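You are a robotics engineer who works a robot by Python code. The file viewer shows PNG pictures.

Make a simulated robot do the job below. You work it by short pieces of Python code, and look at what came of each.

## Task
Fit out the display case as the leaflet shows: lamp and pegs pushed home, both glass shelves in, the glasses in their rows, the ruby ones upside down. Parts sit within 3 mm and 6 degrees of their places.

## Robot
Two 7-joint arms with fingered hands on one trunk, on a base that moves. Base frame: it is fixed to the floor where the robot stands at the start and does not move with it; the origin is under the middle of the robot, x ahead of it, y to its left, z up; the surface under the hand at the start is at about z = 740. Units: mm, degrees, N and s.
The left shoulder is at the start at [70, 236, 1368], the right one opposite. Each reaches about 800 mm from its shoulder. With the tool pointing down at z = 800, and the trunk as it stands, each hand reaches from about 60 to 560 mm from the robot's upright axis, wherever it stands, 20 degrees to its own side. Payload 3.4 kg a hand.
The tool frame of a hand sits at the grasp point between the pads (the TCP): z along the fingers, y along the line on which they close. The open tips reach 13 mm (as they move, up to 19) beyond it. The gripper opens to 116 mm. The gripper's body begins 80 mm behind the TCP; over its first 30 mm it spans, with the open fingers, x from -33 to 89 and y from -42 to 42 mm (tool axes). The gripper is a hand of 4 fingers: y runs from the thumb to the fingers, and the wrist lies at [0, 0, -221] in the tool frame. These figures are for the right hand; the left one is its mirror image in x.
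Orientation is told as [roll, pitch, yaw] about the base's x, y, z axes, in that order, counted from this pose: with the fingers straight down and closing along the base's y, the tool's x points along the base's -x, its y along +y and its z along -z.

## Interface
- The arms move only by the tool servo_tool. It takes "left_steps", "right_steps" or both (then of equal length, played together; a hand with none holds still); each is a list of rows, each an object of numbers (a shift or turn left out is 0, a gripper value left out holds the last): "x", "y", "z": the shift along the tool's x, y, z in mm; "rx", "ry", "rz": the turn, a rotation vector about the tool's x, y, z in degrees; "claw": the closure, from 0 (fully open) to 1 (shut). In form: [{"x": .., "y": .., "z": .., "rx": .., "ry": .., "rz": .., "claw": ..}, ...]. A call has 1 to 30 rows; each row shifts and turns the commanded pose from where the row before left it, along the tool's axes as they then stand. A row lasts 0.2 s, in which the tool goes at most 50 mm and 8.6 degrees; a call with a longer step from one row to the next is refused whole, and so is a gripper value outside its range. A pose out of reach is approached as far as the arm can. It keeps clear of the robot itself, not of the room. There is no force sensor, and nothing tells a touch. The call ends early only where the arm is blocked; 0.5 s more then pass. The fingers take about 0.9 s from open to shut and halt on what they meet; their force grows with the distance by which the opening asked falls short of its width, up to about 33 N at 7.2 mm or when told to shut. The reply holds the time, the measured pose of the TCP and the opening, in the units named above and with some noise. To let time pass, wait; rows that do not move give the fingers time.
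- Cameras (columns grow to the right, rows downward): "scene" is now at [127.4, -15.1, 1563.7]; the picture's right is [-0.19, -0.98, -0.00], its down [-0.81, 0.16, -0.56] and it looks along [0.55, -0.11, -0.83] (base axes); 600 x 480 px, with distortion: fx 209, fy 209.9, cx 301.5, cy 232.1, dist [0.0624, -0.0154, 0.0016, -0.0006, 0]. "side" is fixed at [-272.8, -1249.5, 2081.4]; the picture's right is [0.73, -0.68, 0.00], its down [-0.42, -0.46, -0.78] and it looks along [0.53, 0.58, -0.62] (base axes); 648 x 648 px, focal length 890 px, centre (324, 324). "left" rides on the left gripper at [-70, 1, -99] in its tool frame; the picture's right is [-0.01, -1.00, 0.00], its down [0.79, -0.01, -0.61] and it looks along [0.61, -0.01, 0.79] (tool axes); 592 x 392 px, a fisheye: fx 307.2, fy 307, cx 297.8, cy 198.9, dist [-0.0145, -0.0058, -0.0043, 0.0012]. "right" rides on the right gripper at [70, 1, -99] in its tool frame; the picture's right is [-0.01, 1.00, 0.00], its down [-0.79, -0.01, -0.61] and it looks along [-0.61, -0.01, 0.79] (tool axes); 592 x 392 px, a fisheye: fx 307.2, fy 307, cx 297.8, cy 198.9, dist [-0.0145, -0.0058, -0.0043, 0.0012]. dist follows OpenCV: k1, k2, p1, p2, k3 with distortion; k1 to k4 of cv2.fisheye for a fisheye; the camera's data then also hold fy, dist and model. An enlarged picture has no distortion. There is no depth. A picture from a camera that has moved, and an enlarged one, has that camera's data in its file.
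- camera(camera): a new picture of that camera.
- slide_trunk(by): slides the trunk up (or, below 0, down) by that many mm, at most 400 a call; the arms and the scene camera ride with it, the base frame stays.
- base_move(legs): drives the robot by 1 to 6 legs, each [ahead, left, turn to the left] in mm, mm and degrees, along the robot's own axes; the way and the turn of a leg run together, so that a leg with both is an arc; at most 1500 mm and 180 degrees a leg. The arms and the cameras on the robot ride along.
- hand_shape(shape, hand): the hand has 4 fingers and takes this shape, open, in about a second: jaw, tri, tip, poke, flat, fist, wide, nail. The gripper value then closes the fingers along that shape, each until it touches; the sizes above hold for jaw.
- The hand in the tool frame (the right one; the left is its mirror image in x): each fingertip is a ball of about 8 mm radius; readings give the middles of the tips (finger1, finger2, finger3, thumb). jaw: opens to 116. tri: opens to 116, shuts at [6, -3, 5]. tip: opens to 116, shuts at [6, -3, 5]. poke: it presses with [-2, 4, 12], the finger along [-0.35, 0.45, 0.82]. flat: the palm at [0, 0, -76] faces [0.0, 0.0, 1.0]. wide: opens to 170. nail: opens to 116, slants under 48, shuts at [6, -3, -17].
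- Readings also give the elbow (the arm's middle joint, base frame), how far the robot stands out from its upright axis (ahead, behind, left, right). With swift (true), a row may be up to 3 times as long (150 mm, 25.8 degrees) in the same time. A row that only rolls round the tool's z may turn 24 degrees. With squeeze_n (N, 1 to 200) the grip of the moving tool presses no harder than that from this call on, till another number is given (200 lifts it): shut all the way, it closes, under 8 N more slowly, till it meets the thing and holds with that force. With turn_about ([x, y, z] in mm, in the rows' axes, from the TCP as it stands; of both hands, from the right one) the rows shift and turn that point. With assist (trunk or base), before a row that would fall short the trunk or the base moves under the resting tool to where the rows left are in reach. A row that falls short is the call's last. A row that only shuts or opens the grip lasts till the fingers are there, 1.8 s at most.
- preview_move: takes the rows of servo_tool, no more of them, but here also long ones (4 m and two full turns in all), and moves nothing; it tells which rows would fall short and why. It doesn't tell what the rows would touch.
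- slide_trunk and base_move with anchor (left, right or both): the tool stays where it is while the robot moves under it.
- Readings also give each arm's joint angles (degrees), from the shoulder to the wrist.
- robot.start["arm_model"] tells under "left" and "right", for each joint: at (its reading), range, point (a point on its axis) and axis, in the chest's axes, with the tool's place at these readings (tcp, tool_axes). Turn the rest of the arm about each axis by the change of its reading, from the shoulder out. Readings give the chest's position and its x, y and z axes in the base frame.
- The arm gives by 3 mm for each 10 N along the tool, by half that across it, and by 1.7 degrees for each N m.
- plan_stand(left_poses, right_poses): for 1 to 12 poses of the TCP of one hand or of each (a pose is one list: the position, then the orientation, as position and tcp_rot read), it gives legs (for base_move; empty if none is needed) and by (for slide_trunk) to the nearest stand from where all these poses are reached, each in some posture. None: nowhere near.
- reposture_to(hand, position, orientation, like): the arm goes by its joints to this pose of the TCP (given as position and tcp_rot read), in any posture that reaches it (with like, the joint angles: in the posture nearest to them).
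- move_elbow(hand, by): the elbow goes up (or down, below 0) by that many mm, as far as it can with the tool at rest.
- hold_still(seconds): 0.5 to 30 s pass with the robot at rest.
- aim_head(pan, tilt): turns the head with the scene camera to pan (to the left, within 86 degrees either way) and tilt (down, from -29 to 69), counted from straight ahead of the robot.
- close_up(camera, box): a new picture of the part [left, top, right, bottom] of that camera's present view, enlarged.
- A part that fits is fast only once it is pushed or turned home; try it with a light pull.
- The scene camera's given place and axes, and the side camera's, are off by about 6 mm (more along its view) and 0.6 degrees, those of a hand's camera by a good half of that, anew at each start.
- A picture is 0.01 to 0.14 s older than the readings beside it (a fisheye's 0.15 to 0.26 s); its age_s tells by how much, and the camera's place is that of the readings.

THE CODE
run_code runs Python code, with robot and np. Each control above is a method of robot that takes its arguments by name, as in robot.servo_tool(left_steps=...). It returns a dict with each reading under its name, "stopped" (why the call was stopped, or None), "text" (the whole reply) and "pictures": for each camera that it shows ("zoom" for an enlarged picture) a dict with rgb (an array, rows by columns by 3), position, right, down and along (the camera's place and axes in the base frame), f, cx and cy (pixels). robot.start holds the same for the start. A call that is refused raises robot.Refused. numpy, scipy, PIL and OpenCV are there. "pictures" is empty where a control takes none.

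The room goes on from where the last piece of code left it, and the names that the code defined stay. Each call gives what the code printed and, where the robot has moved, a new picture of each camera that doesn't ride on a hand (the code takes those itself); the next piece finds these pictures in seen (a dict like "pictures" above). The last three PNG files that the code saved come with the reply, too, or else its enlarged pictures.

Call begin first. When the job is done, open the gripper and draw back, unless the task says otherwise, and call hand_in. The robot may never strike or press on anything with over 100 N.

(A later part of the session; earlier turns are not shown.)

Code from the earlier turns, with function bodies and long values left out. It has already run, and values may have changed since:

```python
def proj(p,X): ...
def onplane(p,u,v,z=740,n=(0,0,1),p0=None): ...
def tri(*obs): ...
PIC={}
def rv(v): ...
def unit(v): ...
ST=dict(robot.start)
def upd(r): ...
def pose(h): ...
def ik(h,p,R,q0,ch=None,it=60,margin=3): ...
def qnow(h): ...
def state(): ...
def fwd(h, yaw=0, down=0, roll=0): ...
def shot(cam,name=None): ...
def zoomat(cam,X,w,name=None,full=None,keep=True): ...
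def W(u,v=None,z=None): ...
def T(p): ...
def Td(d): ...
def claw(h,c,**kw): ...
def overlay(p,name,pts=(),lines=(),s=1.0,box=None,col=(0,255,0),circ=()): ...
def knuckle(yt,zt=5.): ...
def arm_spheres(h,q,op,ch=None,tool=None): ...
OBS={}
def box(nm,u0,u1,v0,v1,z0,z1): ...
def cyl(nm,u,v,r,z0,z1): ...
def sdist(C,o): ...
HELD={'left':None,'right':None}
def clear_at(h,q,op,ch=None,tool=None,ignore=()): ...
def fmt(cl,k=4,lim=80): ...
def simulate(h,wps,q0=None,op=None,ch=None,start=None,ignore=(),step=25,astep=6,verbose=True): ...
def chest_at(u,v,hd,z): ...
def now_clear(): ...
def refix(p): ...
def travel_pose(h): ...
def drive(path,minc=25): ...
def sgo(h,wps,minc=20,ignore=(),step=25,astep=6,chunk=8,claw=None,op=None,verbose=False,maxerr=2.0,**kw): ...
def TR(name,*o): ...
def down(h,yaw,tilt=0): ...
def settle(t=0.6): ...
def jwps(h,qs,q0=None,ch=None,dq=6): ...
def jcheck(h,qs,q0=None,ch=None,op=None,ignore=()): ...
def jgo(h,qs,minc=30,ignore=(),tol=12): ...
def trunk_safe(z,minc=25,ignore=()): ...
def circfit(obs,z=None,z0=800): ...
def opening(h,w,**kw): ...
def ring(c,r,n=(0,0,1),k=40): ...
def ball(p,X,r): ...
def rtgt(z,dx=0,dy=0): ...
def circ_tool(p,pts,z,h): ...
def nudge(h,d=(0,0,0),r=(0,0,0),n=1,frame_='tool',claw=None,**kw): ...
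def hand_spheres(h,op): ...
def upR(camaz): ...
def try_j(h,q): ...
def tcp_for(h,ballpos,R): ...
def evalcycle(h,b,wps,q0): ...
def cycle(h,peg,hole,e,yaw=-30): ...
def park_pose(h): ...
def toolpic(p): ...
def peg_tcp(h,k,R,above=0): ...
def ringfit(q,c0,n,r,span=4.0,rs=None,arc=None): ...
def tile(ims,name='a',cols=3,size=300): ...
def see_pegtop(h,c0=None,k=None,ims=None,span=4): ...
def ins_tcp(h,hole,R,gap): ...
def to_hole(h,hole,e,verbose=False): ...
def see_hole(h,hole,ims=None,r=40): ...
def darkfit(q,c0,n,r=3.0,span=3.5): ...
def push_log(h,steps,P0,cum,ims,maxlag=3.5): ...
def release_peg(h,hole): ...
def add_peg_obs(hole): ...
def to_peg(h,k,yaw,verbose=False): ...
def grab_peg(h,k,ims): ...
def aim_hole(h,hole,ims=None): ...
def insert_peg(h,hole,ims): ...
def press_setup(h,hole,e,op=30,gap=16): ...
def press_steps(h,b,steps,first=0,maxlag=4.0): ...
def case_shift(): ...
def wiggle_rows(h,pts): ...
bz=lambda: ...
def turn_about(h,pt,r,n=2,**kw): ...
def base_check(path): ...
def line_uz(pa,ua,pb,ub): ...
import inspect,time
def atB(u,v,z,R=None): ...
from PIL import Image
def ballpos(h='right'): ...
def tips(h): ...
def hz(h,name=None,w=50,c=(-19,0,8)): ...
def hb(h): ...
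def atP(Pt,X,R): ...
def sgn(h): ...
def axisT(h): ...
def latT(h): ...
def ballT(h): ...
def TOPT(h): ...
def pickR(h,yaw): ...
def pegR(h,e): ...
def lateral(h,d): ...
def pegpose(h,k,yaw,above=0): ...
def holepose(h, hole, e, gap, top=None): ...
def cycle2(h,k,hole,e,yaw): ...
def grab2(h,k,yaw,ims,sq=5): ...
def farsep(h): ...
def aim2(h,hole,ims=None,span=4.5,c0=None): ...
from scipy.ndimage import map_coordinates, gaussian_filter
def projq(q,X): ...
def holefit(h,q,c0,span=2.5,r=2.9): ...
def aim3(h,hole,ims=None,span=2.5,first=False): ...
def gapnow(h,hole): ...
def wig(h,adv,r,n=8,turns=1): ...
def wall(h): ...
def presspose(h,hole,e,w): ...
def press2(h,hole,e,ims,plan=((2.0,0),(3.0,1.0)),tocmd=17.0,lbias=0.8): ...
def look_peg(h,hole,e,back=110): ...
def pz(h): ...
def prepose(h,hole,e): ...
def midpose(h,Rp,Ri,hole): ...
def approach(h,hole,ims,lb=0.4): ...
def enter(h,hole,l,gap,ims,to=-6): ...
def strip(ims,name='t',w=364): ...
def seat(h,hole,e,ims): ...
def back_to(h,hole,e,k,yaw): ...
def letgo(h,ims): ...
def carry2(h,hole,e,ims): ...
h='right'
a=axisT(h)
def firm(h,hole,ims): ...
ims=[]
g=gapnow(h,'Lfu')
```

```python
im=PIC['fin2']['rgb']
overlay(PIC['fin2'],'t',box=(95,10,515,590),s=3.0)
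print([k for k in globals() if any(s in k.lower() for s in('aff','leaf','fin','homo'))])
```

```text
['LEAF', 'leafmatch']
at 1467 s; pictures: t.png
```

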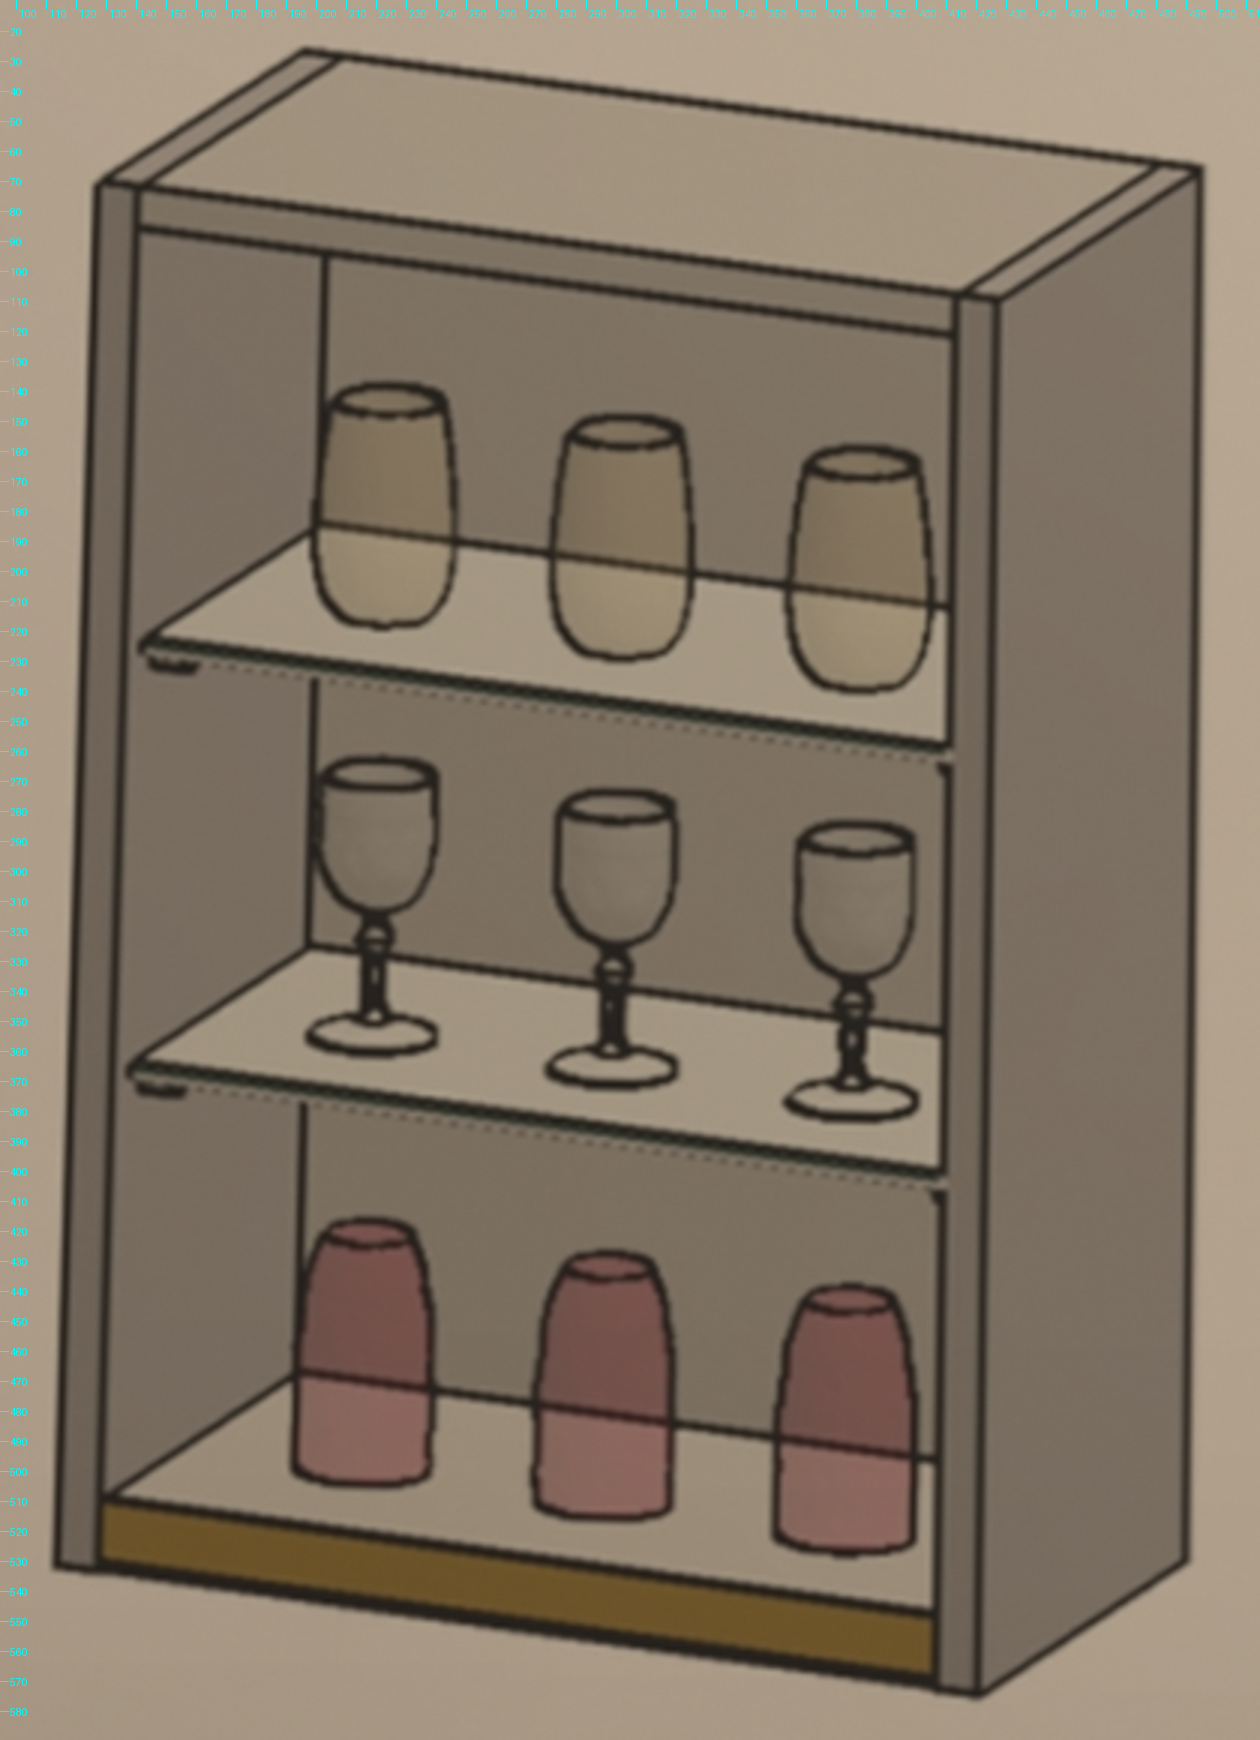

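```python
from scipy.optimize import least_squares
G=gaussian_filter(PIC['fin2']['rgb'].astype(np.float32).mean(2),0.5)
def px(x,y): return np.array([95+(x+0.5)/3-0.5,10+(y+0.5)/3-0.5])
def ridge(p0,p1,hw=4.0,step=1.5):
    p0=px(*p0); p1=px(*p1); d=unit(p1-p0); n=np.array([-d[1],d[0]]); out=[]
    s=np.arange(-hw,hw+0.01,0.25)
    for t in np.arange(0,np.linalg.norm(p1-p0),step):
        c=p0+d*t; pr=map_coordinates(G,(c[None]+s[:,None]*n).T[::-1],order=1)
        i=pr.argmin(); 
        if i<3 or i>len(s)-4: continue
        lo=pr[i]; L=pr[:3].mean(); Rr=pr[-3:].mean()
        il=np.where(pr[:i]>(L+lo)/2)[0]; ir=np.where(pr[i:]>(Rr+lo)/2)[0]
        if len(il)==0 or len(ir)==0: continue
        a_=il[-1]; b_=ir[0]+i
        sl=s[a_]+0.25*(pr[a_]-(L+lo)/2)/(pr[a_]-pr[a_+1]); sr=s[b_]-0.25*(pr[b_]-(Rr+lo)/2)/(pr[b_]-pr[b_-1])
        out.append(np.r_[c+n*(sl+sr)/2,sr-sl])
    return np.array(out)
# lines: (image segment(s), function of params -> (point, direction))
EU,EV,EZ=np.eye(3)
LN=[('ofl',[((97,210),(58,1540))],lambda m:((0,m['a']+m['w'],0),EZ)),
('ifl',[((137,250),(127,620)),((125,700),(117,1040)),((115,1120),(105,1470))],lambda m:((0,m['a'],0),EZ)),
('ibl',[((326,270),(323,380)),((315,690),(313,770)),((310,880),(309,930)),((303,1115),(301,1270))],lambda m:((m['d'],m['a'],0),EZ)),
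('ifr',[((954,350),(950,590)),((948,800),(944,1010)),((941,1230),(937,1440))],lambda m:((0,-m['a'],0),EZ)),
('ofr',[((999,320),(980,1670))],lambda m:((0,-m['a']-m['w'],0),EZ)),
('obr',[((1201,190),(1187,1540))],lambda m:((m['D'],-m['a']-m['w'],0),EZ)),
('tf',[((170,191),(940,292))],lambda m:((0,0,m['T']),EV)),
('tb',[((370,58),(1130,159))],lambda m:((m['D'],0,m['T']),EV)),
('tl',[((125,166),(285,62))],lambda m:((0,m['a']+m['w'],m['T']),EU)),
('til',[((165,172),(320,71))],lambda m:((0,m['a'],m['T']),EU)),
('tr',[((1020,286),(1180,183))],lambda m:((0,-m['a']-m['w'],m['T']),EU)),
('tir',[((980,281),(1140,177))],lambda m:((0,-m['a'],m['T']),EU)),
('cf',[((160,231),(300,250)),((350,256),(930,332))],lambda m:((0,0,m['C']),EV)),
('ff',[((130,1501),(915,1611))],lambda m:((0,0,m['F']),EV)),
('fl',[((125,1484),(280,1384))],lambda m:((0,m['a'],m['F']),EU)),
('fb',[((450,1393),(520,1402)),((690,1426),(760,1436))],lambda m:((m['d'],0,m['F']),EV)),
('br',[((1000,1682),(1170,1571))],lambda m:((0,-m['a']-m['w'],741),EU)),
('s1l',[((160,1046),(295,955))],lambda m:((0,m['vs'],m['z1']),EU)),
('s1b',[((410,960),(585,983)),((645,991),(820,1015))],lambda m:((m['ub'],0,m['z1']),EV)),
('s1f',[((200,1078),(920,1172))],lambda m:((m['uf'],0,m['z1']-m['t']/2),EV)),
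('s2l',[((170,622),(300,537))],lambda m:((0,m['vs'],m['z2']),EU)),
('s2b',[((470,544),(540,553)),((705,575),(775,584))],lambda m:((m['ub'],0,m['z2']),EV)),
('s2f',[((210,651),(925,745))],lambda m:((m['uf'],0,m['z2']-m['t']/2),EV))]
RD={n:np.vstack([ridge(*s,hw=6 if n[-1]=='f' and n[0]=='s' else 4) for s in segs]) for n,segs,f in LN}
print({n:(len(r),round(np.median(r[:,2]),2)) for n,r in RD.items()})
prior=dict(a=(180.6,0.3),w=(17.5,0.7),d=(205.5,0.7),D=(218,2),T=(1325,0.7),C=(1307,0.7),F=(772.4,0.5),vs=(179,0.6),z1=(950.7,0.7),z2=(1129.3,0.7),ub=(203,20),uf=(14,20),t=(6,0.5))
keys=list(prior)
def cam(x):
    A=x[:8].reshape(2,4); r=x[8:10]
    def f(X):
        X=(np.atleast_2d(X)-[100,0,1030])/100.; y=X@A[:,:3].T+A[:,3]; w=1+((y-300)/1000)@r
        return 300+(y-300)/w[:,None]
    return f
def resid(x,extra=None,show=False):
    f=cam(x); m=dict(zip(keys,x[10:])); out=[]
    for n,segs,fn in LN:
        p,d=fn(m); p=np.array(p,float)
        if d is EZ: p[2]=1000
        q=f(np.array([p-d*100,p+d*100])); t=unit(q[1]-q[0]); e=(RD[n][:,:2]-q[0])@np.array([-t[1],t[0]])
        if show: print(n,'%.2f'%np.mean(e),end='; ')
        out.append(np.clip(e,-1.5,1.5)/0.2/np.sqrt(len(e)) if False else e/0.2/np.sqrt(len(e)))
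    out.append([(m[k]-prior[k][0])/prior[k][1] for k in keys])
    if extra: out.append(extra(m))
    return np.concatenate(out)
x0=np.r_[32,-76,2,305,-20,-10,-79,300,0,0,[prior[k][0] for k in keys]]
for ex,name in((None,'free'),(lambda m:[(m['ub']-m['uf']-189)/0.7],'depth189')):
    sol=least_squares(resid,x0,args=(ex,)); cov=np.linalg.inv(sol.jac.T@sol.jac)
    print(name,{k:(round(v,1),round(np.sqrt(cov[10+i,10+i]),1)) for i,(k,v) in enumerate(zip(keys,sol.x[10:]))}); resid(sol.x,ex,True); print()
LCAM=cam(sol.x); print(sol.x[:10])
```

```text
{'ofl': (296, np.float64(3.16)), 'ifl': (237, np.float64(3.06)), 'ibl': (90, np.float64(3.15)), 'ifr': (148, np.float64(3.35)), 'ofr': (301, np.float64(3.1)), 'obr': (301, np.float64(3.28)), 'tf': (173, np.float64(3.2)), 'tb': (171, np.float64(3.2)), 'tl': (43, np.float64(2.91)), 'til': (42, np.float64(2.85)), 'tr': (43, np.float64(2.89)), 'tir': (43, np.float64(2.86)), 'cf': (162, np.float64(3.24)), 'ff': (177, np.float64(3.79)), 'fl': (41, np.float64(2.93)), 'fb': (32, np.float64(3.25)), 'br': (46, np.float64(3.02)), 's1l': (37, np.float64(2.91)), 's1b': (80, np.float64(3.27)), 's1f': (162, np.float64(4.61)), 's2l': (35, np.float64(2.89)), 's2b': (32, np.float64(3.24)), 's2f': (161, np.float64(4.53))}
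free {'a': (np.float64(180.7), np.float64(0.3)), 'w': (np.float64(17.8), np.float64(0.2)), 'd': (np.float64(205.4), np.float64(0.7)), 'D': (np.float64(218.7), np.float64(1.1)), 'T': (np.float64(1324.8), np.float64(0.5)), 'C': (np.float64(1307.4), np.float64(0.5)), 'F': (np.float64(772.7), np.float64(0.4)), 'vs': (np.float64(178.8), np.float64(0.5)), 'z1': (np.float64(950.6), np.float64(0.4)), 'z2': (np.float64(1129.0), np.float64(0.4)), 'ub': (np.float64(203.8), np.float64(1.7)), 'uf': (np.float64(21.5), np.float64(1.7)), 't': (np.float64(6.0), np.float64(0.5))}
ofl -0.14; ifl -0.17; ibl -0.13; ifr -0.14; ofr 0.05; obr -0.18; tf 0.30; tb 0.27; tl 0.22; til 0.12; tr 0.21; tir 0.16; cf 0.04; ff 0.16; fl 0.28; fb 0.13; br 0.05; s1l -0.01; s1b -0.01; s1f -0.01; s2l 0.07; s2b 0.01; s2f 0.02; 
depth189 {'a': (np.float64(180.6), np.float64(0.3)), 'w': (np.float64(17.9), np.float64(0.2)), 'd': (np.float64(206.3), np.float64(0.6)), 'D': (np.float64(220.4), np.float64(1.0)), 'T': (np.float64(1324.9), np.float64(0.5)), 'C': (np.float64(1307.3), np.float64(0.5)), 'F': (np.float64(772.7), np.float64(0.4)), 'vs': (np.float64(178.8), np.float64(0.5)), 'z1': (np.float64(950.6), np.float64(0.4)), 'z2': (np.float64(1129.0), np.float64(0.4)), 'ub': (np.float64(206.4), np.float64(1.5)), 'uf': (np.float64(18.7), np.float64(1.5)), 't': (np.float64(5.0), np.float64(0.4))}
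ofl -0.16; ifl -0.21; ibl -0.03; ifr -0.13; ofr 0.05; obr -0.21; tf 0.18; tb 0.38; tl 0.20; til 0.09; tr 0.21; tir 0.17; cf 0.03; ff -0.01; fl 0.27; fb 0.31; br 0.06; s1l -0.02; s1b -0.22; s1f 0.20; s2l 0.07; s2b -0.20; s2f 0.22; 
[ 31.3 -76.3   1.7 303.1 -20.1 -10.3 -79.4 301.5  -0.   -0. ]
at 1467 s; pictures: none, as the robot has not moved
```

```python
LN=[l for l in LN if l[0] not in('s1f','s2f')]
sol=least_squares(resid,x0,args=(None,),x_scale='jac',xtol=1e-12,ftol=1e-12); cov=np.linalg.pinv(sol.jac.T@sol.jac)
print({k:(round(float(v),1),round(float(np.sqrt(cov[10+i,10+i])),1)) for i,(k,v) in enumerate(zip(keys,sol.x[10:]))}); resid(sol.x,None,True); print()
LCAM=cam(sol.x); M_=dict(zip(keys,sol.x[10:]))
def midx(xl,xr,y0,y1):
    L=ridge((xl,y0),(xl,y1),hw=4.5,step=1); R_=ridge((xr,y0),(xr,y1),hw=4.5,step=1)
    return (L[:,0].mean()+R_[:,0].mean())/2,(L[:,1].mean()+R_[:,1].mean())/2,R_[:,0].mean()-L[:,0].mean()
rows_={'amber':[(314,455,545,575),(552,692,575,610),(789,931,612,640)],'wine':[(318,436,795,830),(557,675,828,862),(797,914,860,895)],'ruby':[(295,431,1400,1450),(535,671,1435,1485),(776,914,1468,1518)]}
zz={'amber':1129+28,'wine':950.6+100,'ruby':772.5+16}
for k,L in rows_.items():
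    out=[]
    for (xl,xr,y0,y1),v0 in zip(L,(104,0,-104)):
        x,y,w=midx(xl,xr,y0,y1)
        s=least_squares(lambda p:LCAM([p[0],v0,p[1]])[0]-[x,y],[89,zz[k]]).x
        s2=least_squares(lambda p:LCAM([89,p[0],p[1]])[0]-[x,y],[v0,zz[k]]).x
        out.append('u %.1f (z %.0f) | v %.1f  D %.1f'%(s[0],s[1],s2[0],w/np.hypot(0.313,0.763)))
    print(k,out)
```

```text
{'a': (180.6, 0.3), 'w': (17.8, 0.2), 'd': (205.4, 0.7), 'D': (218.7, 1.1), 'T': (1324.8, 0.5), 'C': (1307.4, 0.5), 'F': (772.7, 0.4), 'vs': (178.8, 0.5), 'z1': (950.7, 0.4), 'z2': (1129.0, 0.4), 'ub': (203.8, 1.7), 'uf': (14.0, 20.0), 't': (6.0, 0.5)}
ofl -0.13; ifl -0.16; ibl -0.13; ifr -0.15; ofr 0.04; obr -0.18; tf 0.30; tb 0.27; tl 0.21; til 0.11; tr 0.22; tir 0.17; cf 0.04; ff 0.16; fl 0.26; fb 0.13; br 0.06; s1l -0.01; s1b -0.01; s2l 0.06; s2b 0.01; 
amber ['u 88.2 (z 1153) | v 104.3  D 55.6', 'u 88.7 (z 1153) | v 0.1  D 55.1', 'u 89.6 (z 1151) | v -104.2  D 55.4']
wine ['u 85.9 (z 1047) | v 105.3  D 48.1', 'u 88.7 (z 1046) | v 0.1  D 47.4', 'u 90.0 (z 1045) | v -104.4  D 46.4']
ruby ['u 88.5 (z 791) | v 104.2  D 54.7', 'u 88.5 (z 790) | v 0.2  D 54.2', 'u 89.7 (z 790) | v -104.3  D 55.6']
at 1467 s; pictures: none, as the robot has not moved
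```

```python
GU=88.7; GV=104.3
def shR(h,down_,yaw=0,roll=0):
    # shelf grip: camera to the left for right hand / to the right for left hand
    return fwd(h,yaw=yaw,down=down_)@rv([0,0,-90*sgn(h)+roll])
h='right'
print(Td(shR(h,0)[:,0]),Td(shR(h,0)[:,1]),Td(shR(h,90)[:,0]))
def shelfpath(h,zs=950):
    return [(W(-107.5,-219.5,990),shR(h,90)),(W(-107.5,-219.5,856),shR(h,90)),(W(-120,-219.5,940),shR(h,90)),(W(-160,-150,1000),shR(h,45)),(W(-160,0,zs+45),shR(h,0)),(W(88,0,zs+45),shR(h,0)),(W(88,0,zs),shR(h,0))]
res=[]
for bu in (-560,-620,-680):
  for bv in (-60,20,100,180):
    for hd in (-10,5):
      for cz in (1120,1200):
        b=(bu,bv,hd,cz)
        r=evalcycle(h,b,shelfpath(h),np.array([15,30,-10,80,20,-90,0.]))
        if r is None: continue
        em,dm,marg,cm,qs=r
        res.append((em,dm,marg.min(),np.abs(qs[:,5]).min(),b,np.round(qs[4]),np.round(qs[-1])))
res.sort(key=lambda r:(r[0]>1,-min(r[2],15)+r[1]*0.5-min(r[3],30)*0.5))
for r in res[:10]: print(np.round(r[:4],1),*r[4:])
print(OBS['rack'],OBS['table2'],HELD)
```

```text
[-0.  1.  0.] [ 0. -0.  1.] [0. 1. 0.]
[ 0.  11.1  7.5 54.5] (-620, 20, -10, 1120) [ 72.  29. -71.  77.  73. -96.  35.] [ 72.  -5. -97.  55. -23. -54. 108.]
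[ 0.  12.3  7.4 45. ] (-620, 20, -10, 1200) [ 56.  23. -59.  72.  56. -95.  29.] [ 57. -14. -85.  34. -50. -45. 117.]
[ 0.  12.8  7.1 52.6] (-680, -60, 5, 1120) [ 71.  35. -69.  77.  73. -96.  42.] [  74.   -7. -100.   37.  -17.  -53.  112.]
[ 0.  12.3  6.7 44.5] (-680, 20, 5, 1200) [ 50.  37. -47.  73.  56. -95.  28.] [ 55.   3. -71.  41. -53. -45. 113.]
[ 0.  11.8  6.1 54. ] (-680, 20, 5, 1120) [ 69.  45. -65.  78.  74. -96.  34.] [ 69.  13. -88.  59. -26. -54. 105.]
[ 0.  11.2  5.1 62.1] (-620, -60, 5, 1200) [ 50.  39. -57.  91.  60. -95.  47.] [ 61.  -2. -93.  48. -33. -62. 113.]
[ 0.  14.3  6.4 31.2] (-680, 100, -10, 1120) [ 71.  19. -55.  48.  57. -98.  11.] [ 62.  -6. -67.  38. -49. -31. 104.]
[ 0.  13.4  5.8 36.9] (-620, 100, -10, 1200) [ 54.  29. -51.  70.  54. -95.  18.] [ 46.   1. -63.  53. -61. -37. 106.]
[ 0.  10.1  3.  60.7] (-560, -60, -10, 1200) [ 57.  25. -69.  90.  60. -95.  49.] [  60.  -20. -103.   41.  -31.  -61.  115.]
[ 0.  14.   5.  34.7] (-680, 100, 5, 1200) [ 46.  42. -38.  70.  55. -95.  17.] [ 42.  13. -48.  56. -63. -35. 103.]
(array([  70., -305.,  766.]), array([140.,  80.,  24.]), array([[1., 0., 0.],
       [0., 1., 0.],
       [0., 0., 1.]])) (array([  198.5, -1222.5,   400. ]), array([363.5, 777.5, 400. ]), array([[1., 0., 0.],
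       [0., 1., 0.],
       [0., 0., 1.]])) {'left': None, 'right': None}
at 1467 s; pictures: none, as the robot has not moved
```

```python
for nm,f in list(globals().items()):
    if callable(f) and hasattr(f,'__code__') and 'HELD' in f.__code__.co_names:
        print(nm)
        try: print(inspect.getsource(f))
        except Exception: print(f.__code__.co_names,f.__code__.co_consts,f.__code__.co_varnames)
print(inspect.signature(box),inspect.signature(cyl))
SA=(-650,90,-3,1170); chA=chest_at(*SA)
wp=shelfpath(h)
q0,e=ik(h,*wp[0],np.array([50,29,-51,70,54,-95,18.]),chA); print(np.round(q0),e)
r=simulate(h,wp[1:],q0=q0,start=wp[0],ch=chA,op=20,ignore=('shelfA',))
```

```text
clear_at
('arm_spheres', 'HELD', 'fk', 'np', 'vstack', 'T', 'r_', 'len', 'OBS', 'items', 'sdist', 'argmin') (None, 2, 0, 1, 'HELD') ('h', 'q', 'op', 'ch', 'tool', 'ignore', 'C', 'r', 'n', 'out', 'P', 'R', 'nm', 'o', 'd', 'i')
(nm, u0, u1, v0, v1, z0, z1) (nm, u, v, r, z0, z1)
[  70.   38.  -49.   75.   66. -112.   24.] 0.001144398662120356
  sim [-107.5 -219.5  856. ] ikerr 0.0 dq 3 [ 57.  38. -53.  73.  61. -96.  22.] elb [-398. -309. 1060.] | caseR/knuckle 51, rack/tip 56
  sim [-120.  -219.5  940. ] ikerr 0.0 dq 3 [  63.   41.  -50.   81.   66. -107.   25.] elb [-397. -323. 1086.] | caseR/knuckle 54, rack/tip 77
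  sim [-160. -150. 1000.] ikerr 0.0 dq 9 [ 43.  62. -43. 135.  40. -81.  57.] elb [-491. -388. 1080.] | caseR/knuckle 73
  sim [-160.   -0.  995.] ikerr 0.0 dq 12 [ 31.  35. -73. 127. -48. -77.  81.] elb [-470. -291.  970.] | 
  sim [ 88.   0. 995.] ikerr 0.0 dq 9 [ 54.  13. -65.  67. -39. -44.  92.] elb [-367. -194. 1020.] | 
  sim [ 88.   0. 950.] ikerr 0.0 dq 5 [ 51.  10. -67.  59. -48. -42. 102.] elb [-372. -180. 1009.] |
at 1467 s; pictures: none, as the robot has not moved
```

```python
drive([(-800,367,-12)])
trunk_safe(1260)
SA=(-650,90,-3,1260); chA=chest_at(*SA)
q0,e=ik(h,W(-150,-219.5,1010),shR(h,90),np.array([50,33,-45,75,54,-100,18.]),chA); print(np.round(q0),e)
qm=(q0+qnow(h))/2
jgo(h,[qm,q0])
drive([(-780,90,-3),SA[:3]])
upd(robot.aim_head(pan=-25,tilt=42)); settle()
state(); now_clear()
```

```text
base path: caseL/rtip 59, leaf/ltip 67, pegLfu/rtip 95, table/BASE 114, caseT/rknuckle 123
base None [-805.   365.9  -12.4]
trunk: 
chest z 1260.1
[  50.   42.  -38.   90.   60. -110.   27.] 0.002437256340602965
joint path:  lowest tcp 1010
right None [-303.3  166.7 1118.2] [ 49.  37. -36. 114.  60. -85. 110.] dq [ 12.  21. -19.   0.  17.  17.  14.]
right None [-359.1  -17.8 1008.5] [  51.   43.  -40.   91.   61. -109.   27.] dq [ 1.  1. -1.  1.  1.  1.  1.]
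base path: shelfA/rtip 66, caseR/rknuckle 87, caseT/rwrist 122, pegRfu/rknuckle 130, pegRfl/rdist 150
base None [-774.    93.7   -2.9]
base None [-654.    86.2   -3.3]
t 1481.4; robot x, y, heading [-139.1, -330.1, 9.3]; chest position [-136.2, -328.0, 1260.8]; trunk travel left (down, up) [-767.0, 173.0]; stands out [582.0, 263.0, 491.0, 485.0]; head pan, tilt [-25.0, 42.0]; 
left [318.6, 107.5, 1201.0] [0.0, -65.0, 24.5] 50.4 jaw elbow [-55.2, 107.6, 1069.0] [16.5, 40.5, 5.2, 136.8, 18.3, -89.7, 122.4]
right [417.6, -519.2, 1007.9] [0.0, -0.1, -77.4] 49.3 jaw elbow [174.2, -688.6, 1142.2] [51.0, 42.6, -39.6, 90.7, 60.7, -109.3, 27.5]
left caseL/knuckle 192
right shelfA/tip 64, caseR/knuckle 88, caseT/wrist 123, pegRfu/knuckle 132
at 1481 s; pictures: scene, side
```

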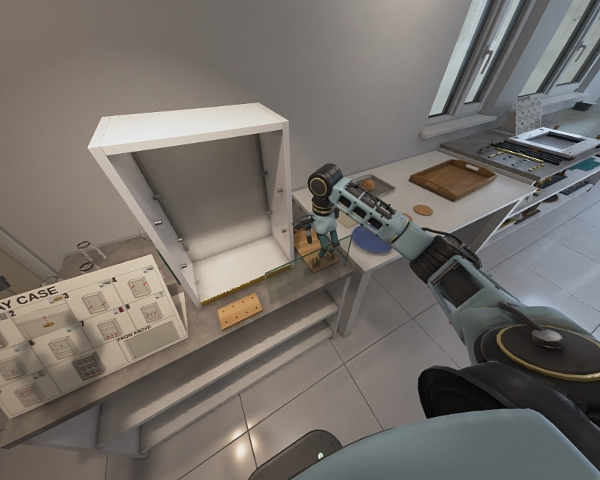

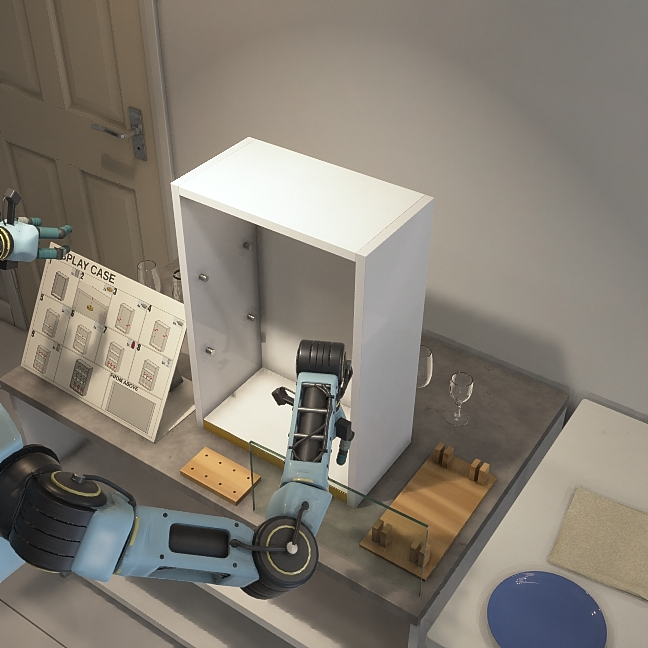

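```python
CA={'tl':(-112,-41,930),'bl':(-112,-41,741),'tr':(-103,-398,930),'br':(-103,-398,741)}
ims=[]; ZS={}
for cam_ in ('scene','side'):
    for k,c in CA.items():
        z=zoomat(cam_,W(*c),90); ZS[cam_,k]=z
        X,Y=proj(z,W(*c))
        b=(int(X)-90,int(Y)-90,int(X)+90,int(Y)+90)
        ims.append(overlay(z,None,pts=[W(*c)],box=b,s=2.5))
tile(ims,'t',4,450)
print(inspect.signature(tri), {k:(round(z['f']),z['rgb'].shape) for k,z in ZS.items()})
```

```text
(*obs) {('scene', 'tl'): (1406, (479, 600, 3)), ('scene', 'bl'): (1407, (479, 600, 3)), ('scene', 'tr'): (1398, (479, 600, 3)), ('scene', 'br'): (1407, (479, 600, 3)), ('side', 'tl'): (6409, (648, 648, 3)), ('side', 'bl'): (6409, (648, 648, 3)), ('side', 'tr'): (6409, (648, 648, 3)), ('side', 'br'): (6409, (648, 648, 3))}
at 1481 s; pictures: t.png
```

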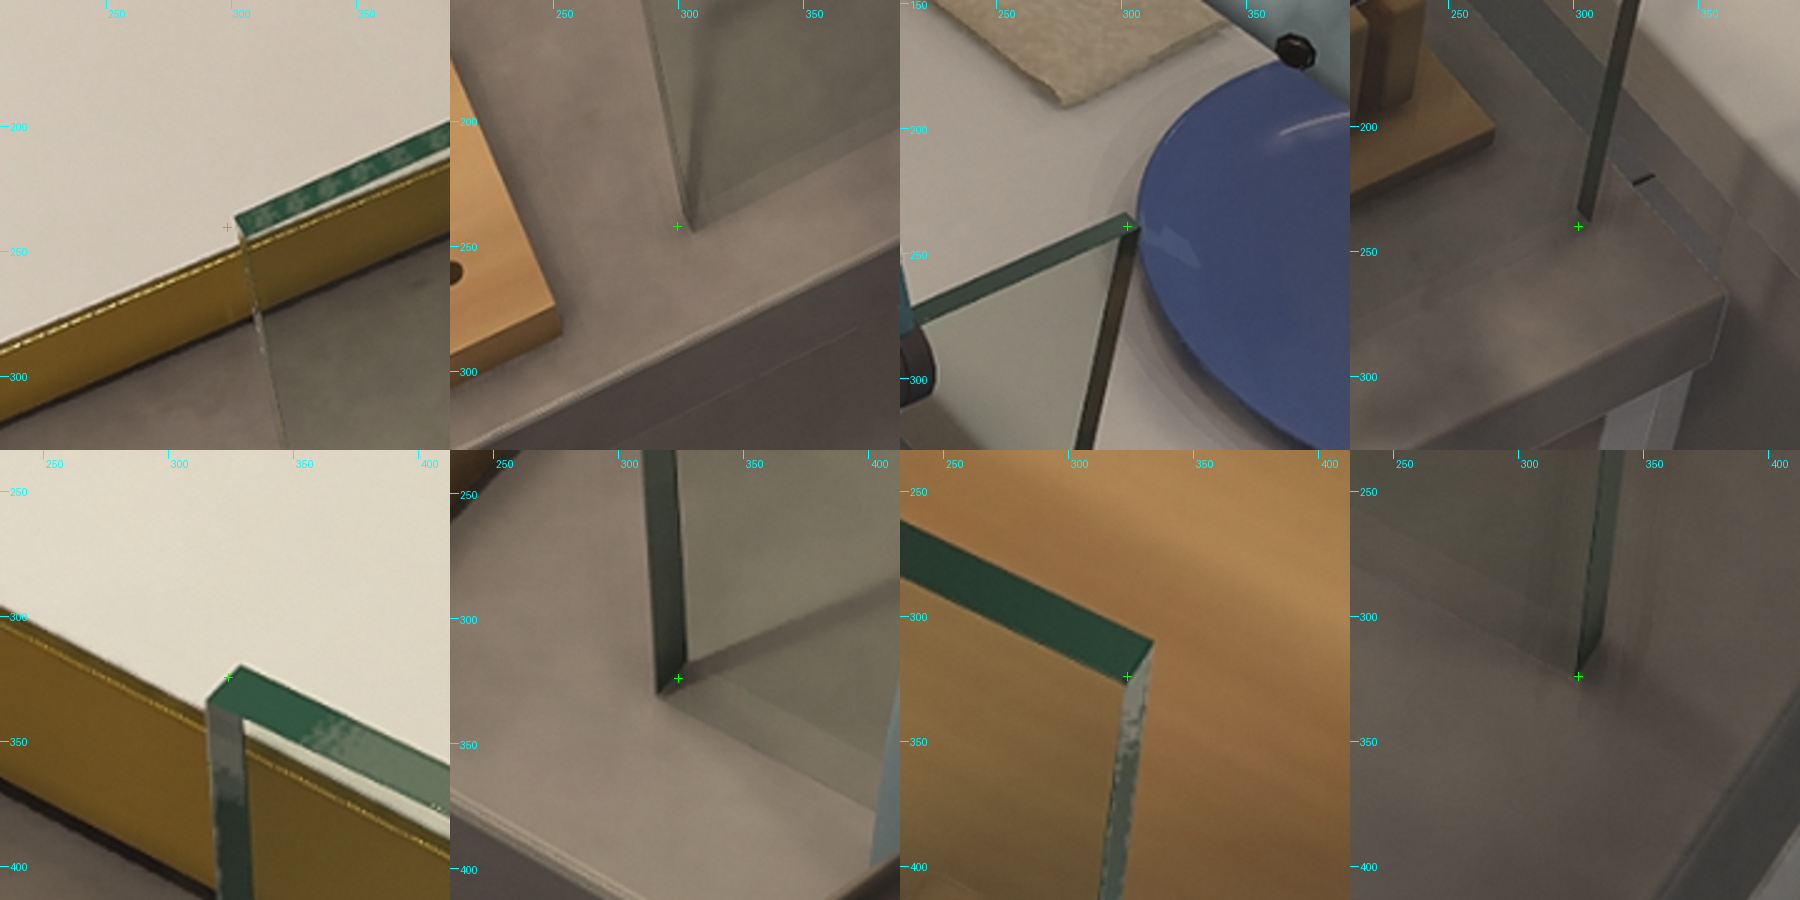

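```python
DD={('scene','tl'):(11.5,.5),('scene','bl'):(12.5,-1),('scene','tr'):(5.5,-6),('scene','br'):(6.5,-9),('side','tl'):(-4,4.5),('side','bl'):(-5.5,0),('side','tr'):(13,-13.5),('side','br'):(12.5,-23.5)}
OB={}
for (c_,k),d in DD.items():
    X,Y=proj(ZS[c_,k],W(*CA[k])); OB[c_,k]=(ZS[c_,k],X+d[0]/2.5,Y+d[1]/2.5)
for k in CA:
    r=tri(OB['scene',k],OB['side',k]); r0=r[0] if isinstance(r,tuple) else r
    print(k,'tri',T(r0),'side',T(onplane(*OB['side',k],z=CA[k][2])),'scene',T(onplane(*OB['scene',k],z=CA[k][2])))
opening(h,34,squeeze_n=33)
YA=np.degrees(np.arctan2(11.5,357))
sgo(h,[(W(-107,-220,960),shR(h,90,yaw=YA))],minc=10,step=15); settle()
p=shot(h,'r0')
overlay(p,'r0',lines=[np.array([W(-112.7+11.5*t,-41.5-357*t,930) for t in np.linspace(0,1,30)])],s=2)
```

```text
tl tri [-114.6  -42.5  932.2] side [-112.7  -41.1  930. ] scene [-113.2  -42.9  930. ]
bl tri [-115.5  -43.1  745.5] side [-112.3  -40.5  741. ] scene [-113.1  -43.6  741. ]
tr tri [-103. -399.  932.] side [-101.  -398.2  930. ] scene [-102.  -400.4  930. ]
br tri [-103.3 -398.9  745.2] side [-100.  -397.7  741. ] scene [-101.4 -401.3  741. ]
right at [-106.3 -220.1  959.3] err [ 0.7 -0.1 -0.7] [-0.   0.1 -0.2] op 33.9 elb [-399. -306. 1145.] q [  56.   36.  -48.   74.   58. -100.   20.] | shelfA/tip 20, caseR/knuckle 47
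at 1485 s; pictures: scene, side, r0.png
```

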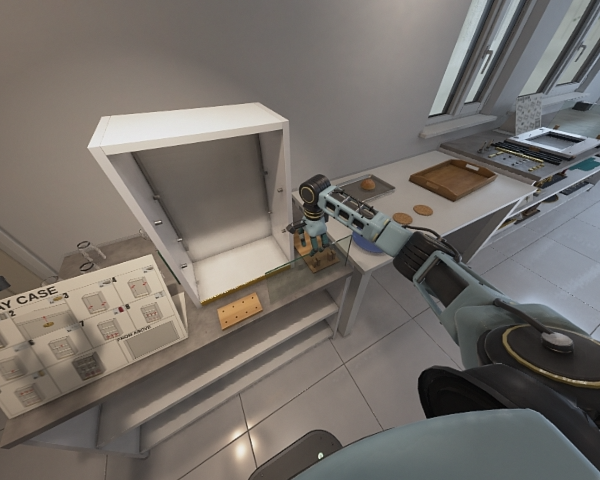

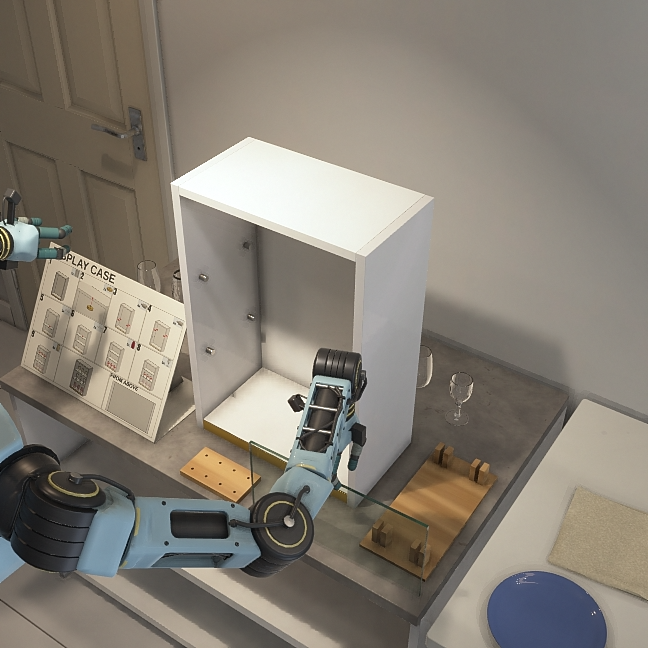

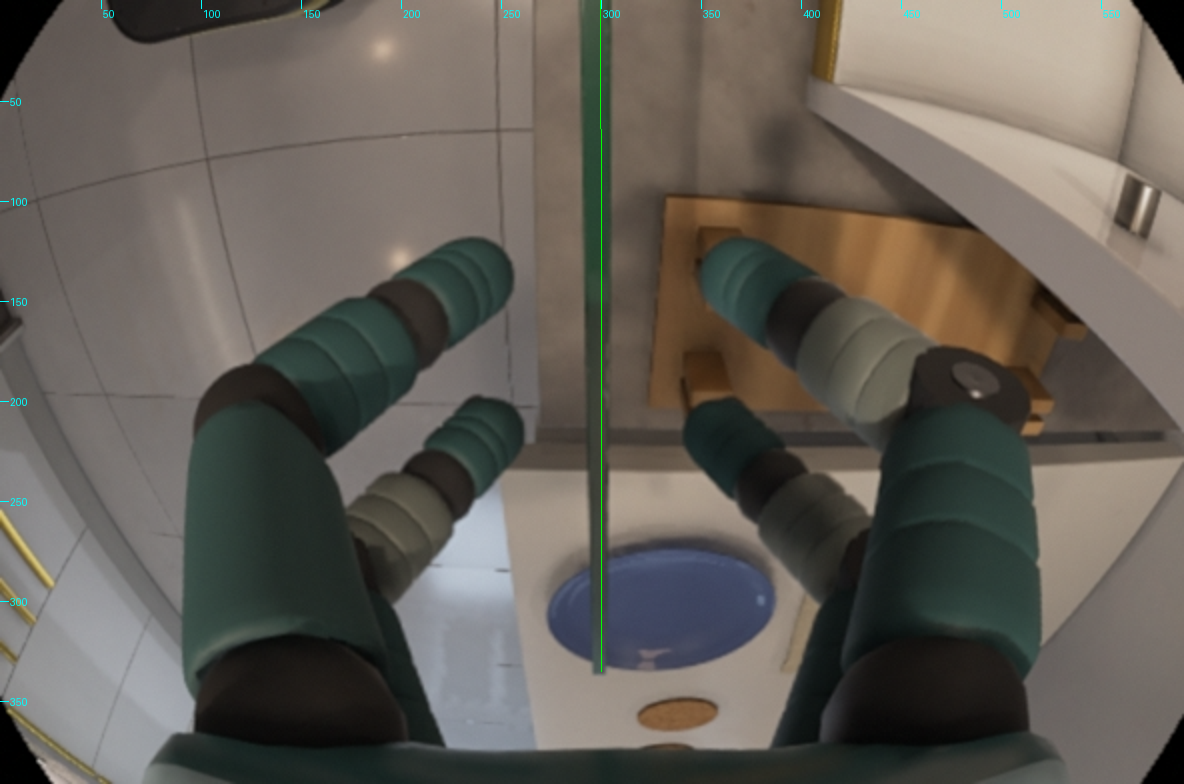

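```python
RA=shR(h,90,yaw=YA)
sgo(h,[(W(-107.5,-219.8,905),RA)],minc=10,step=10,ignore=('shelfA',)); settle()
p1=shot(h)
sgo(h,[(W(-107.5,-219.8,858),RA)],minc=10,step=6,ignore=('shelfA',)); opening(h,16); settle()
p2=shot(h)
zs=zoomat('scene',W(-107,-220,900),220)
Image.fromarray(np.hstack([p1['rgb'],p2['rgb']])).save('t.png'); Image.fromarray(zs['rgb']).save('z1.png')
print(T(pose(h)[0]),tips(h))
```

```text
right at [-108.4 -220.3  905.6] err [-0.9 -0.5  0.6] [-0.1 -0.  -0.1] op 33.9 elb [-407. -299. 1126.] q [ 52.  35. -49.  70.  56. -93.  18.] | caseR/knuckle 49
right at [-107.5 -218.7  857.9] err [ 0.   1.1 -0.1] [0.2 0.5 0.3] op 33.9 elb [-405. -284. 1117.] q [ 50.  32. -50.  62.  54. -87.  15.] | caseR/knuckle 48, rack/tip 55
[-107.5 -218.9  858. ] [[ 19.1  14.8   4. ]
 [-18.4  15.5   3.4]
 [-19.5 -16.2   4.8]
 [ 19.1 -16.7   4. ]]
at 1491 s; pictures: scene, side, t.png, z1.png
```

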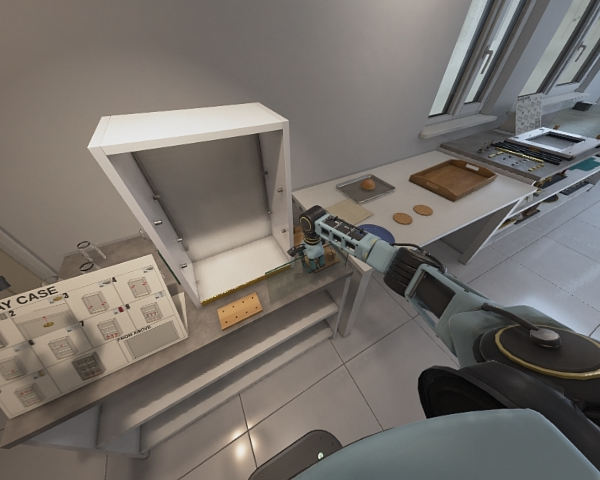

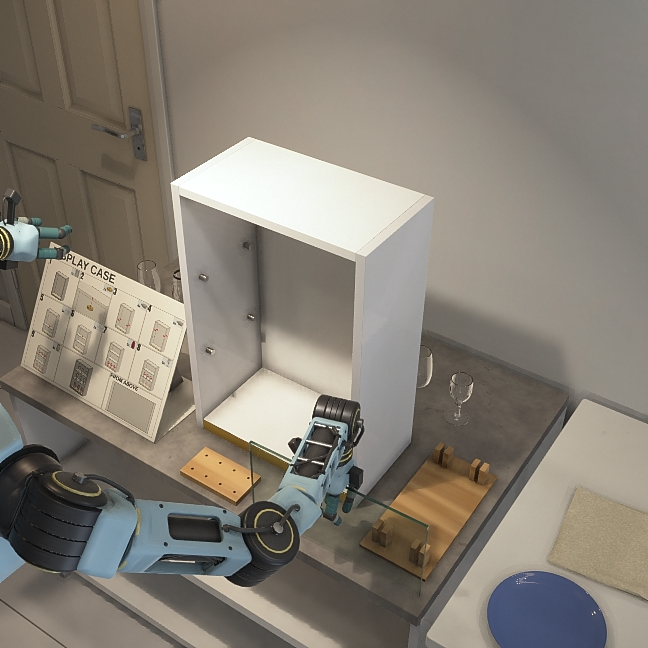

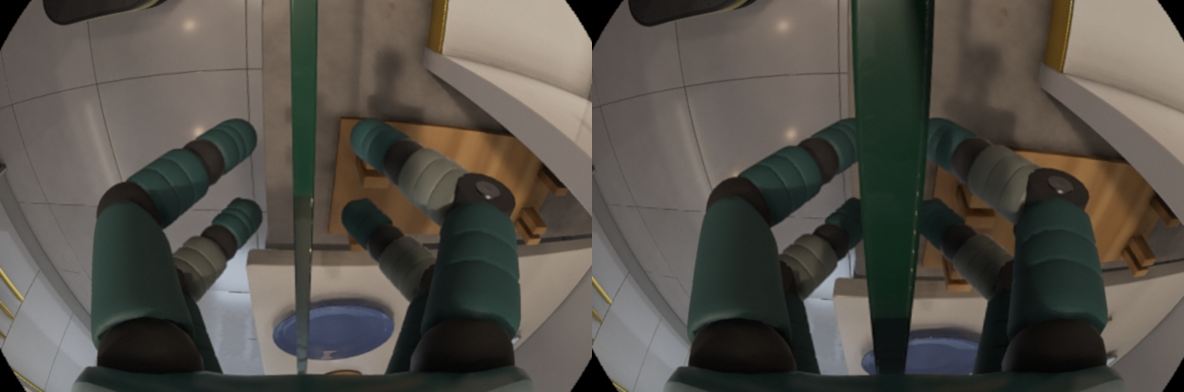

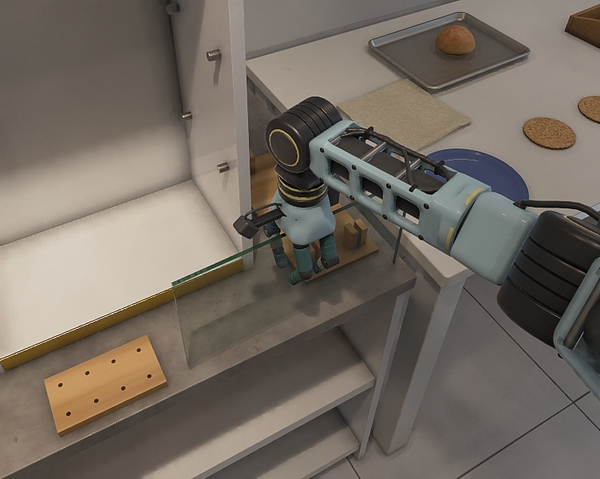

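```python
opening(h,10,squeeze_n=33); claw(h,1,squeeze_n=200); settle(0.8)
print(ST[h+'_opening'],tips(h).tolist()); PG,RG=pose(h); print(T(PG))
p1=shot(h)
print(nudge(h,(0,0,20),frame_='case',n=6)); settle()
print(ST[h+'_opening'],tips(h).tolist())
p2=shot(h)
zs=zoomat('side',W(-107,-220,860),480)
Image.fromarray(np.hstack([p1['rgb'],p2['rgb']])).save('t.png'); Image.fromarray(zs['rgb']).save('z1.png')
```

```text
4.3 [[18.6, 6.8, 3.4], [-19.2, 7.2, 4.5], [-19.0, -8.0, 3.8], [19.7, -8.1, 3.1]]
[-105.6 -218.4  856.4]
[-0.7  0.2 21.3]
4.2 [[18.6, 6.8, 3.4], [-19.2, 7.2, 4.5], [-19.0, -8.0, 3.8], [19.7, -8.1, 3.1]]
at 1496 s; pictures: scene, side, t.png, z1.png
```

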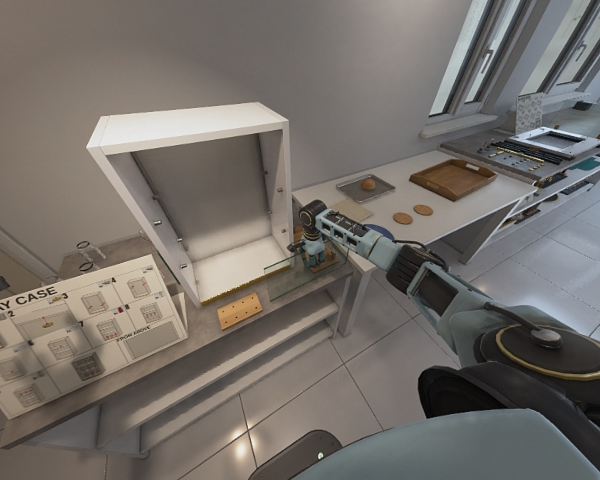

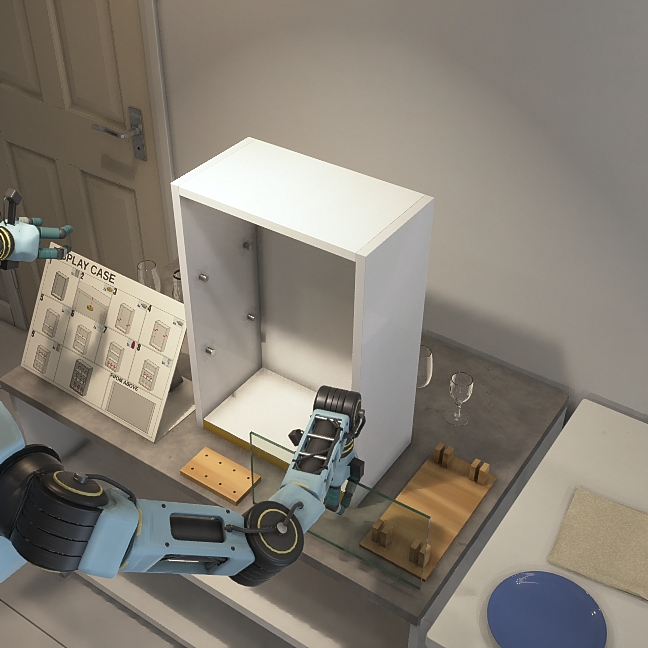

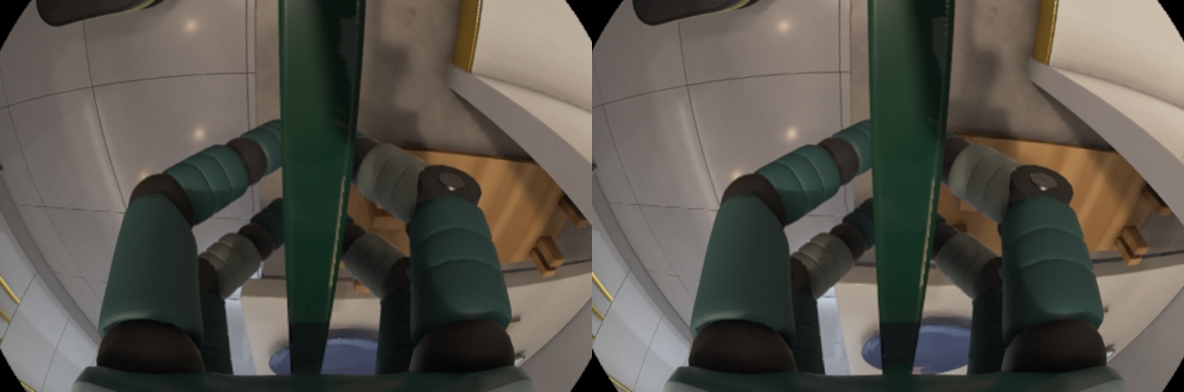

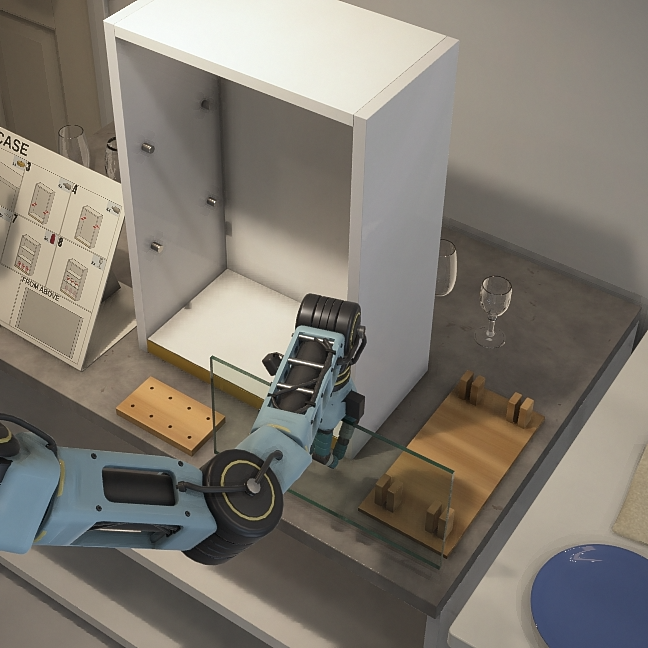

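```python
del OBS['shelfA']
def plate_pts(zf=-73,droop=0,x0=0,L=357.5,D=189):
    pts=[(x,z) for x in np.linspace(-L/2,L/2,19) for z in (0,D)]+[(x,z) for x in (-L/2,L/2) for z in np.linspace(0,D,11)]
    t=np.radians(droop)
    return np.array([[x+x0,-(z+zf-4)*np.sin(t),4+(z+zf-4)*np.cos(t)] for x,z in pts])
pp=plate_pts(); HELD[h]=(pp,np.full(len(pp),3.0))
now_clear()
def edge_y(h,ims=None):
    # lateral place of the shelf's near edge in the hand picture -> tool y at the near edge
    p=shot(h); q=toolpic(p); im=p['rgb'].astype(float)
    if ims is not None: ims.append(p['rgb'])
    out=[]
    for row in (40,100,160,220):
        r=im[row-3:row+4].mean(0); g=(r[:,1]>r[:,0]*1.35)&(r[:,1]>r[:,2]*1.12)
        idx=np.where(g)[0]
        out.append((row,idx.min() if len(idx) else None,idx.max() if len(idx) else None))
    return out
ims=[]; print(edge_y(h,ims))
for w in [(W(-135,-220,930),shR(h,60)),(W(-150,-190,975),shR(h,30))]:
    sgo(h,[w],minc=20,step=8,astep=2.5,chunk=30,op=6); settle(); print(edge_y(h,ims),tips(h).tolist())
Image.fromarray(np.hstack(ims)).save('t.png')
```

```text
left caseL/knuckle 191
right table/HELD 16, tsideR/HELD 16, rack/HELD 28, pegboard/HELD 30
[(40, np.int64(277), np.int64(357)), (100, np.int64(279), np.int64(354)), (160, np.int64(278), np.int64(350)), (220, np.int64(280), np.int64(345))]
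  sim [-135. -220.  930.] ikerr 0.0 dq 9 [ 29.  57. -42. 110.  42. -68.  39.] elb [-508. -376. 1126.] | rack/HELD 15, table/HELD 25, tsideR/HELD 25, pegboard/HELD 33
Traceback (most recent call last):
  File "code215", line 20, in <module>
    sgo(h,[w],minc=20,step=8,astep=2.5,chunk=30,op=6); settle(); print(edge_y(h,ims),tips(h).tolist())
    ~~~^^^^^^^^^^^^^^^^^^^^^^^^^^^^^^^^^^^^^^^^^^^^^^
RuntimeError: refused: ikerr 0.0 clear rack/HELD 15, table/HELD 25, tsideR/HELD 25, pegboard/HELD 33
at 1496 s; pictures: none, as the robot has not moved
```

```python
ims=[]; print(edge_y(h,ims))
sgo(h,[(W(-112,-220,935),shR(h,90,yaw=1))],minc=14,step=8,op=6)
for w in [(W(-135,-220,945),shR(h,60)),(W(-150,-190,975),shR(h,30))]:
    sgo(h,[w],minc=20,step=8,astep=2.5,chunk=30,op=6); settle(); print(edge_y(h,ims),tips(h).tolist())
Image.fromarray(np.hstack(ims)).save('t.png')
```

```text
[(40, np.int64(277), np.int64(340)), (100, np.int64(279), np.int64(354)), (160, np.int64(278), np.int64(350)), (220, np.int64(280), np.int64(470))]
right at [-112.1 -220.7  937.2] err [-0.1 -0.7  2.2] [0.1 0.2 0.2] op 4.2 elb [-408. -308. 1131.] q [ 52.  36. -47.  74.  57. -98.  20.] | rack/HELD 47, table2/HELD 47
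right at [-134.8 -218.   942.6] err [ 0.2  2.  -2.4] [-0.2 -0.1  0.1] op 4.4 elb [-507. -377. 1131.] q [ 29.  58. -41. 112.  43. -70.  39.] | rack/HELD 50
[(40, np.int64(2), np.int64(389)), (100, np.int64(310), np.int64(383)), (160, np.int64(309), np.int64(375)), (220, np.int64(307), np.int64(364))] [[18.6, 6.8, 3.4], [-19.2, 7.2, 4.5], [-19.0, -8.0, 3.8], [19.7, -8.1, 3.1]]
right at [-151.7 -190.9  975.4] err [-1.7 -0.9  0.4] [ 0.2  0.2 -0.1] op 4.7 elb [-570. -394. 1133.] q [  7.  65. -37. 128.  -2. -51.  70.] | caseR/HELD 48
[(40, np.int64(365), np.int64(435)), (100, np.int64(361), np.int64(426)), (160, np.int64(354), np.int64(414)), (220, np.int64(347), np.int64(423))] [[18.6, 6.8, 3.4], [-19.2, 7.2, 4.5], [-19.0, -8.0, 3.8], [19.7, -8.1, 3.1]]
at 1506 s; pictures: scene, side, t.png
```

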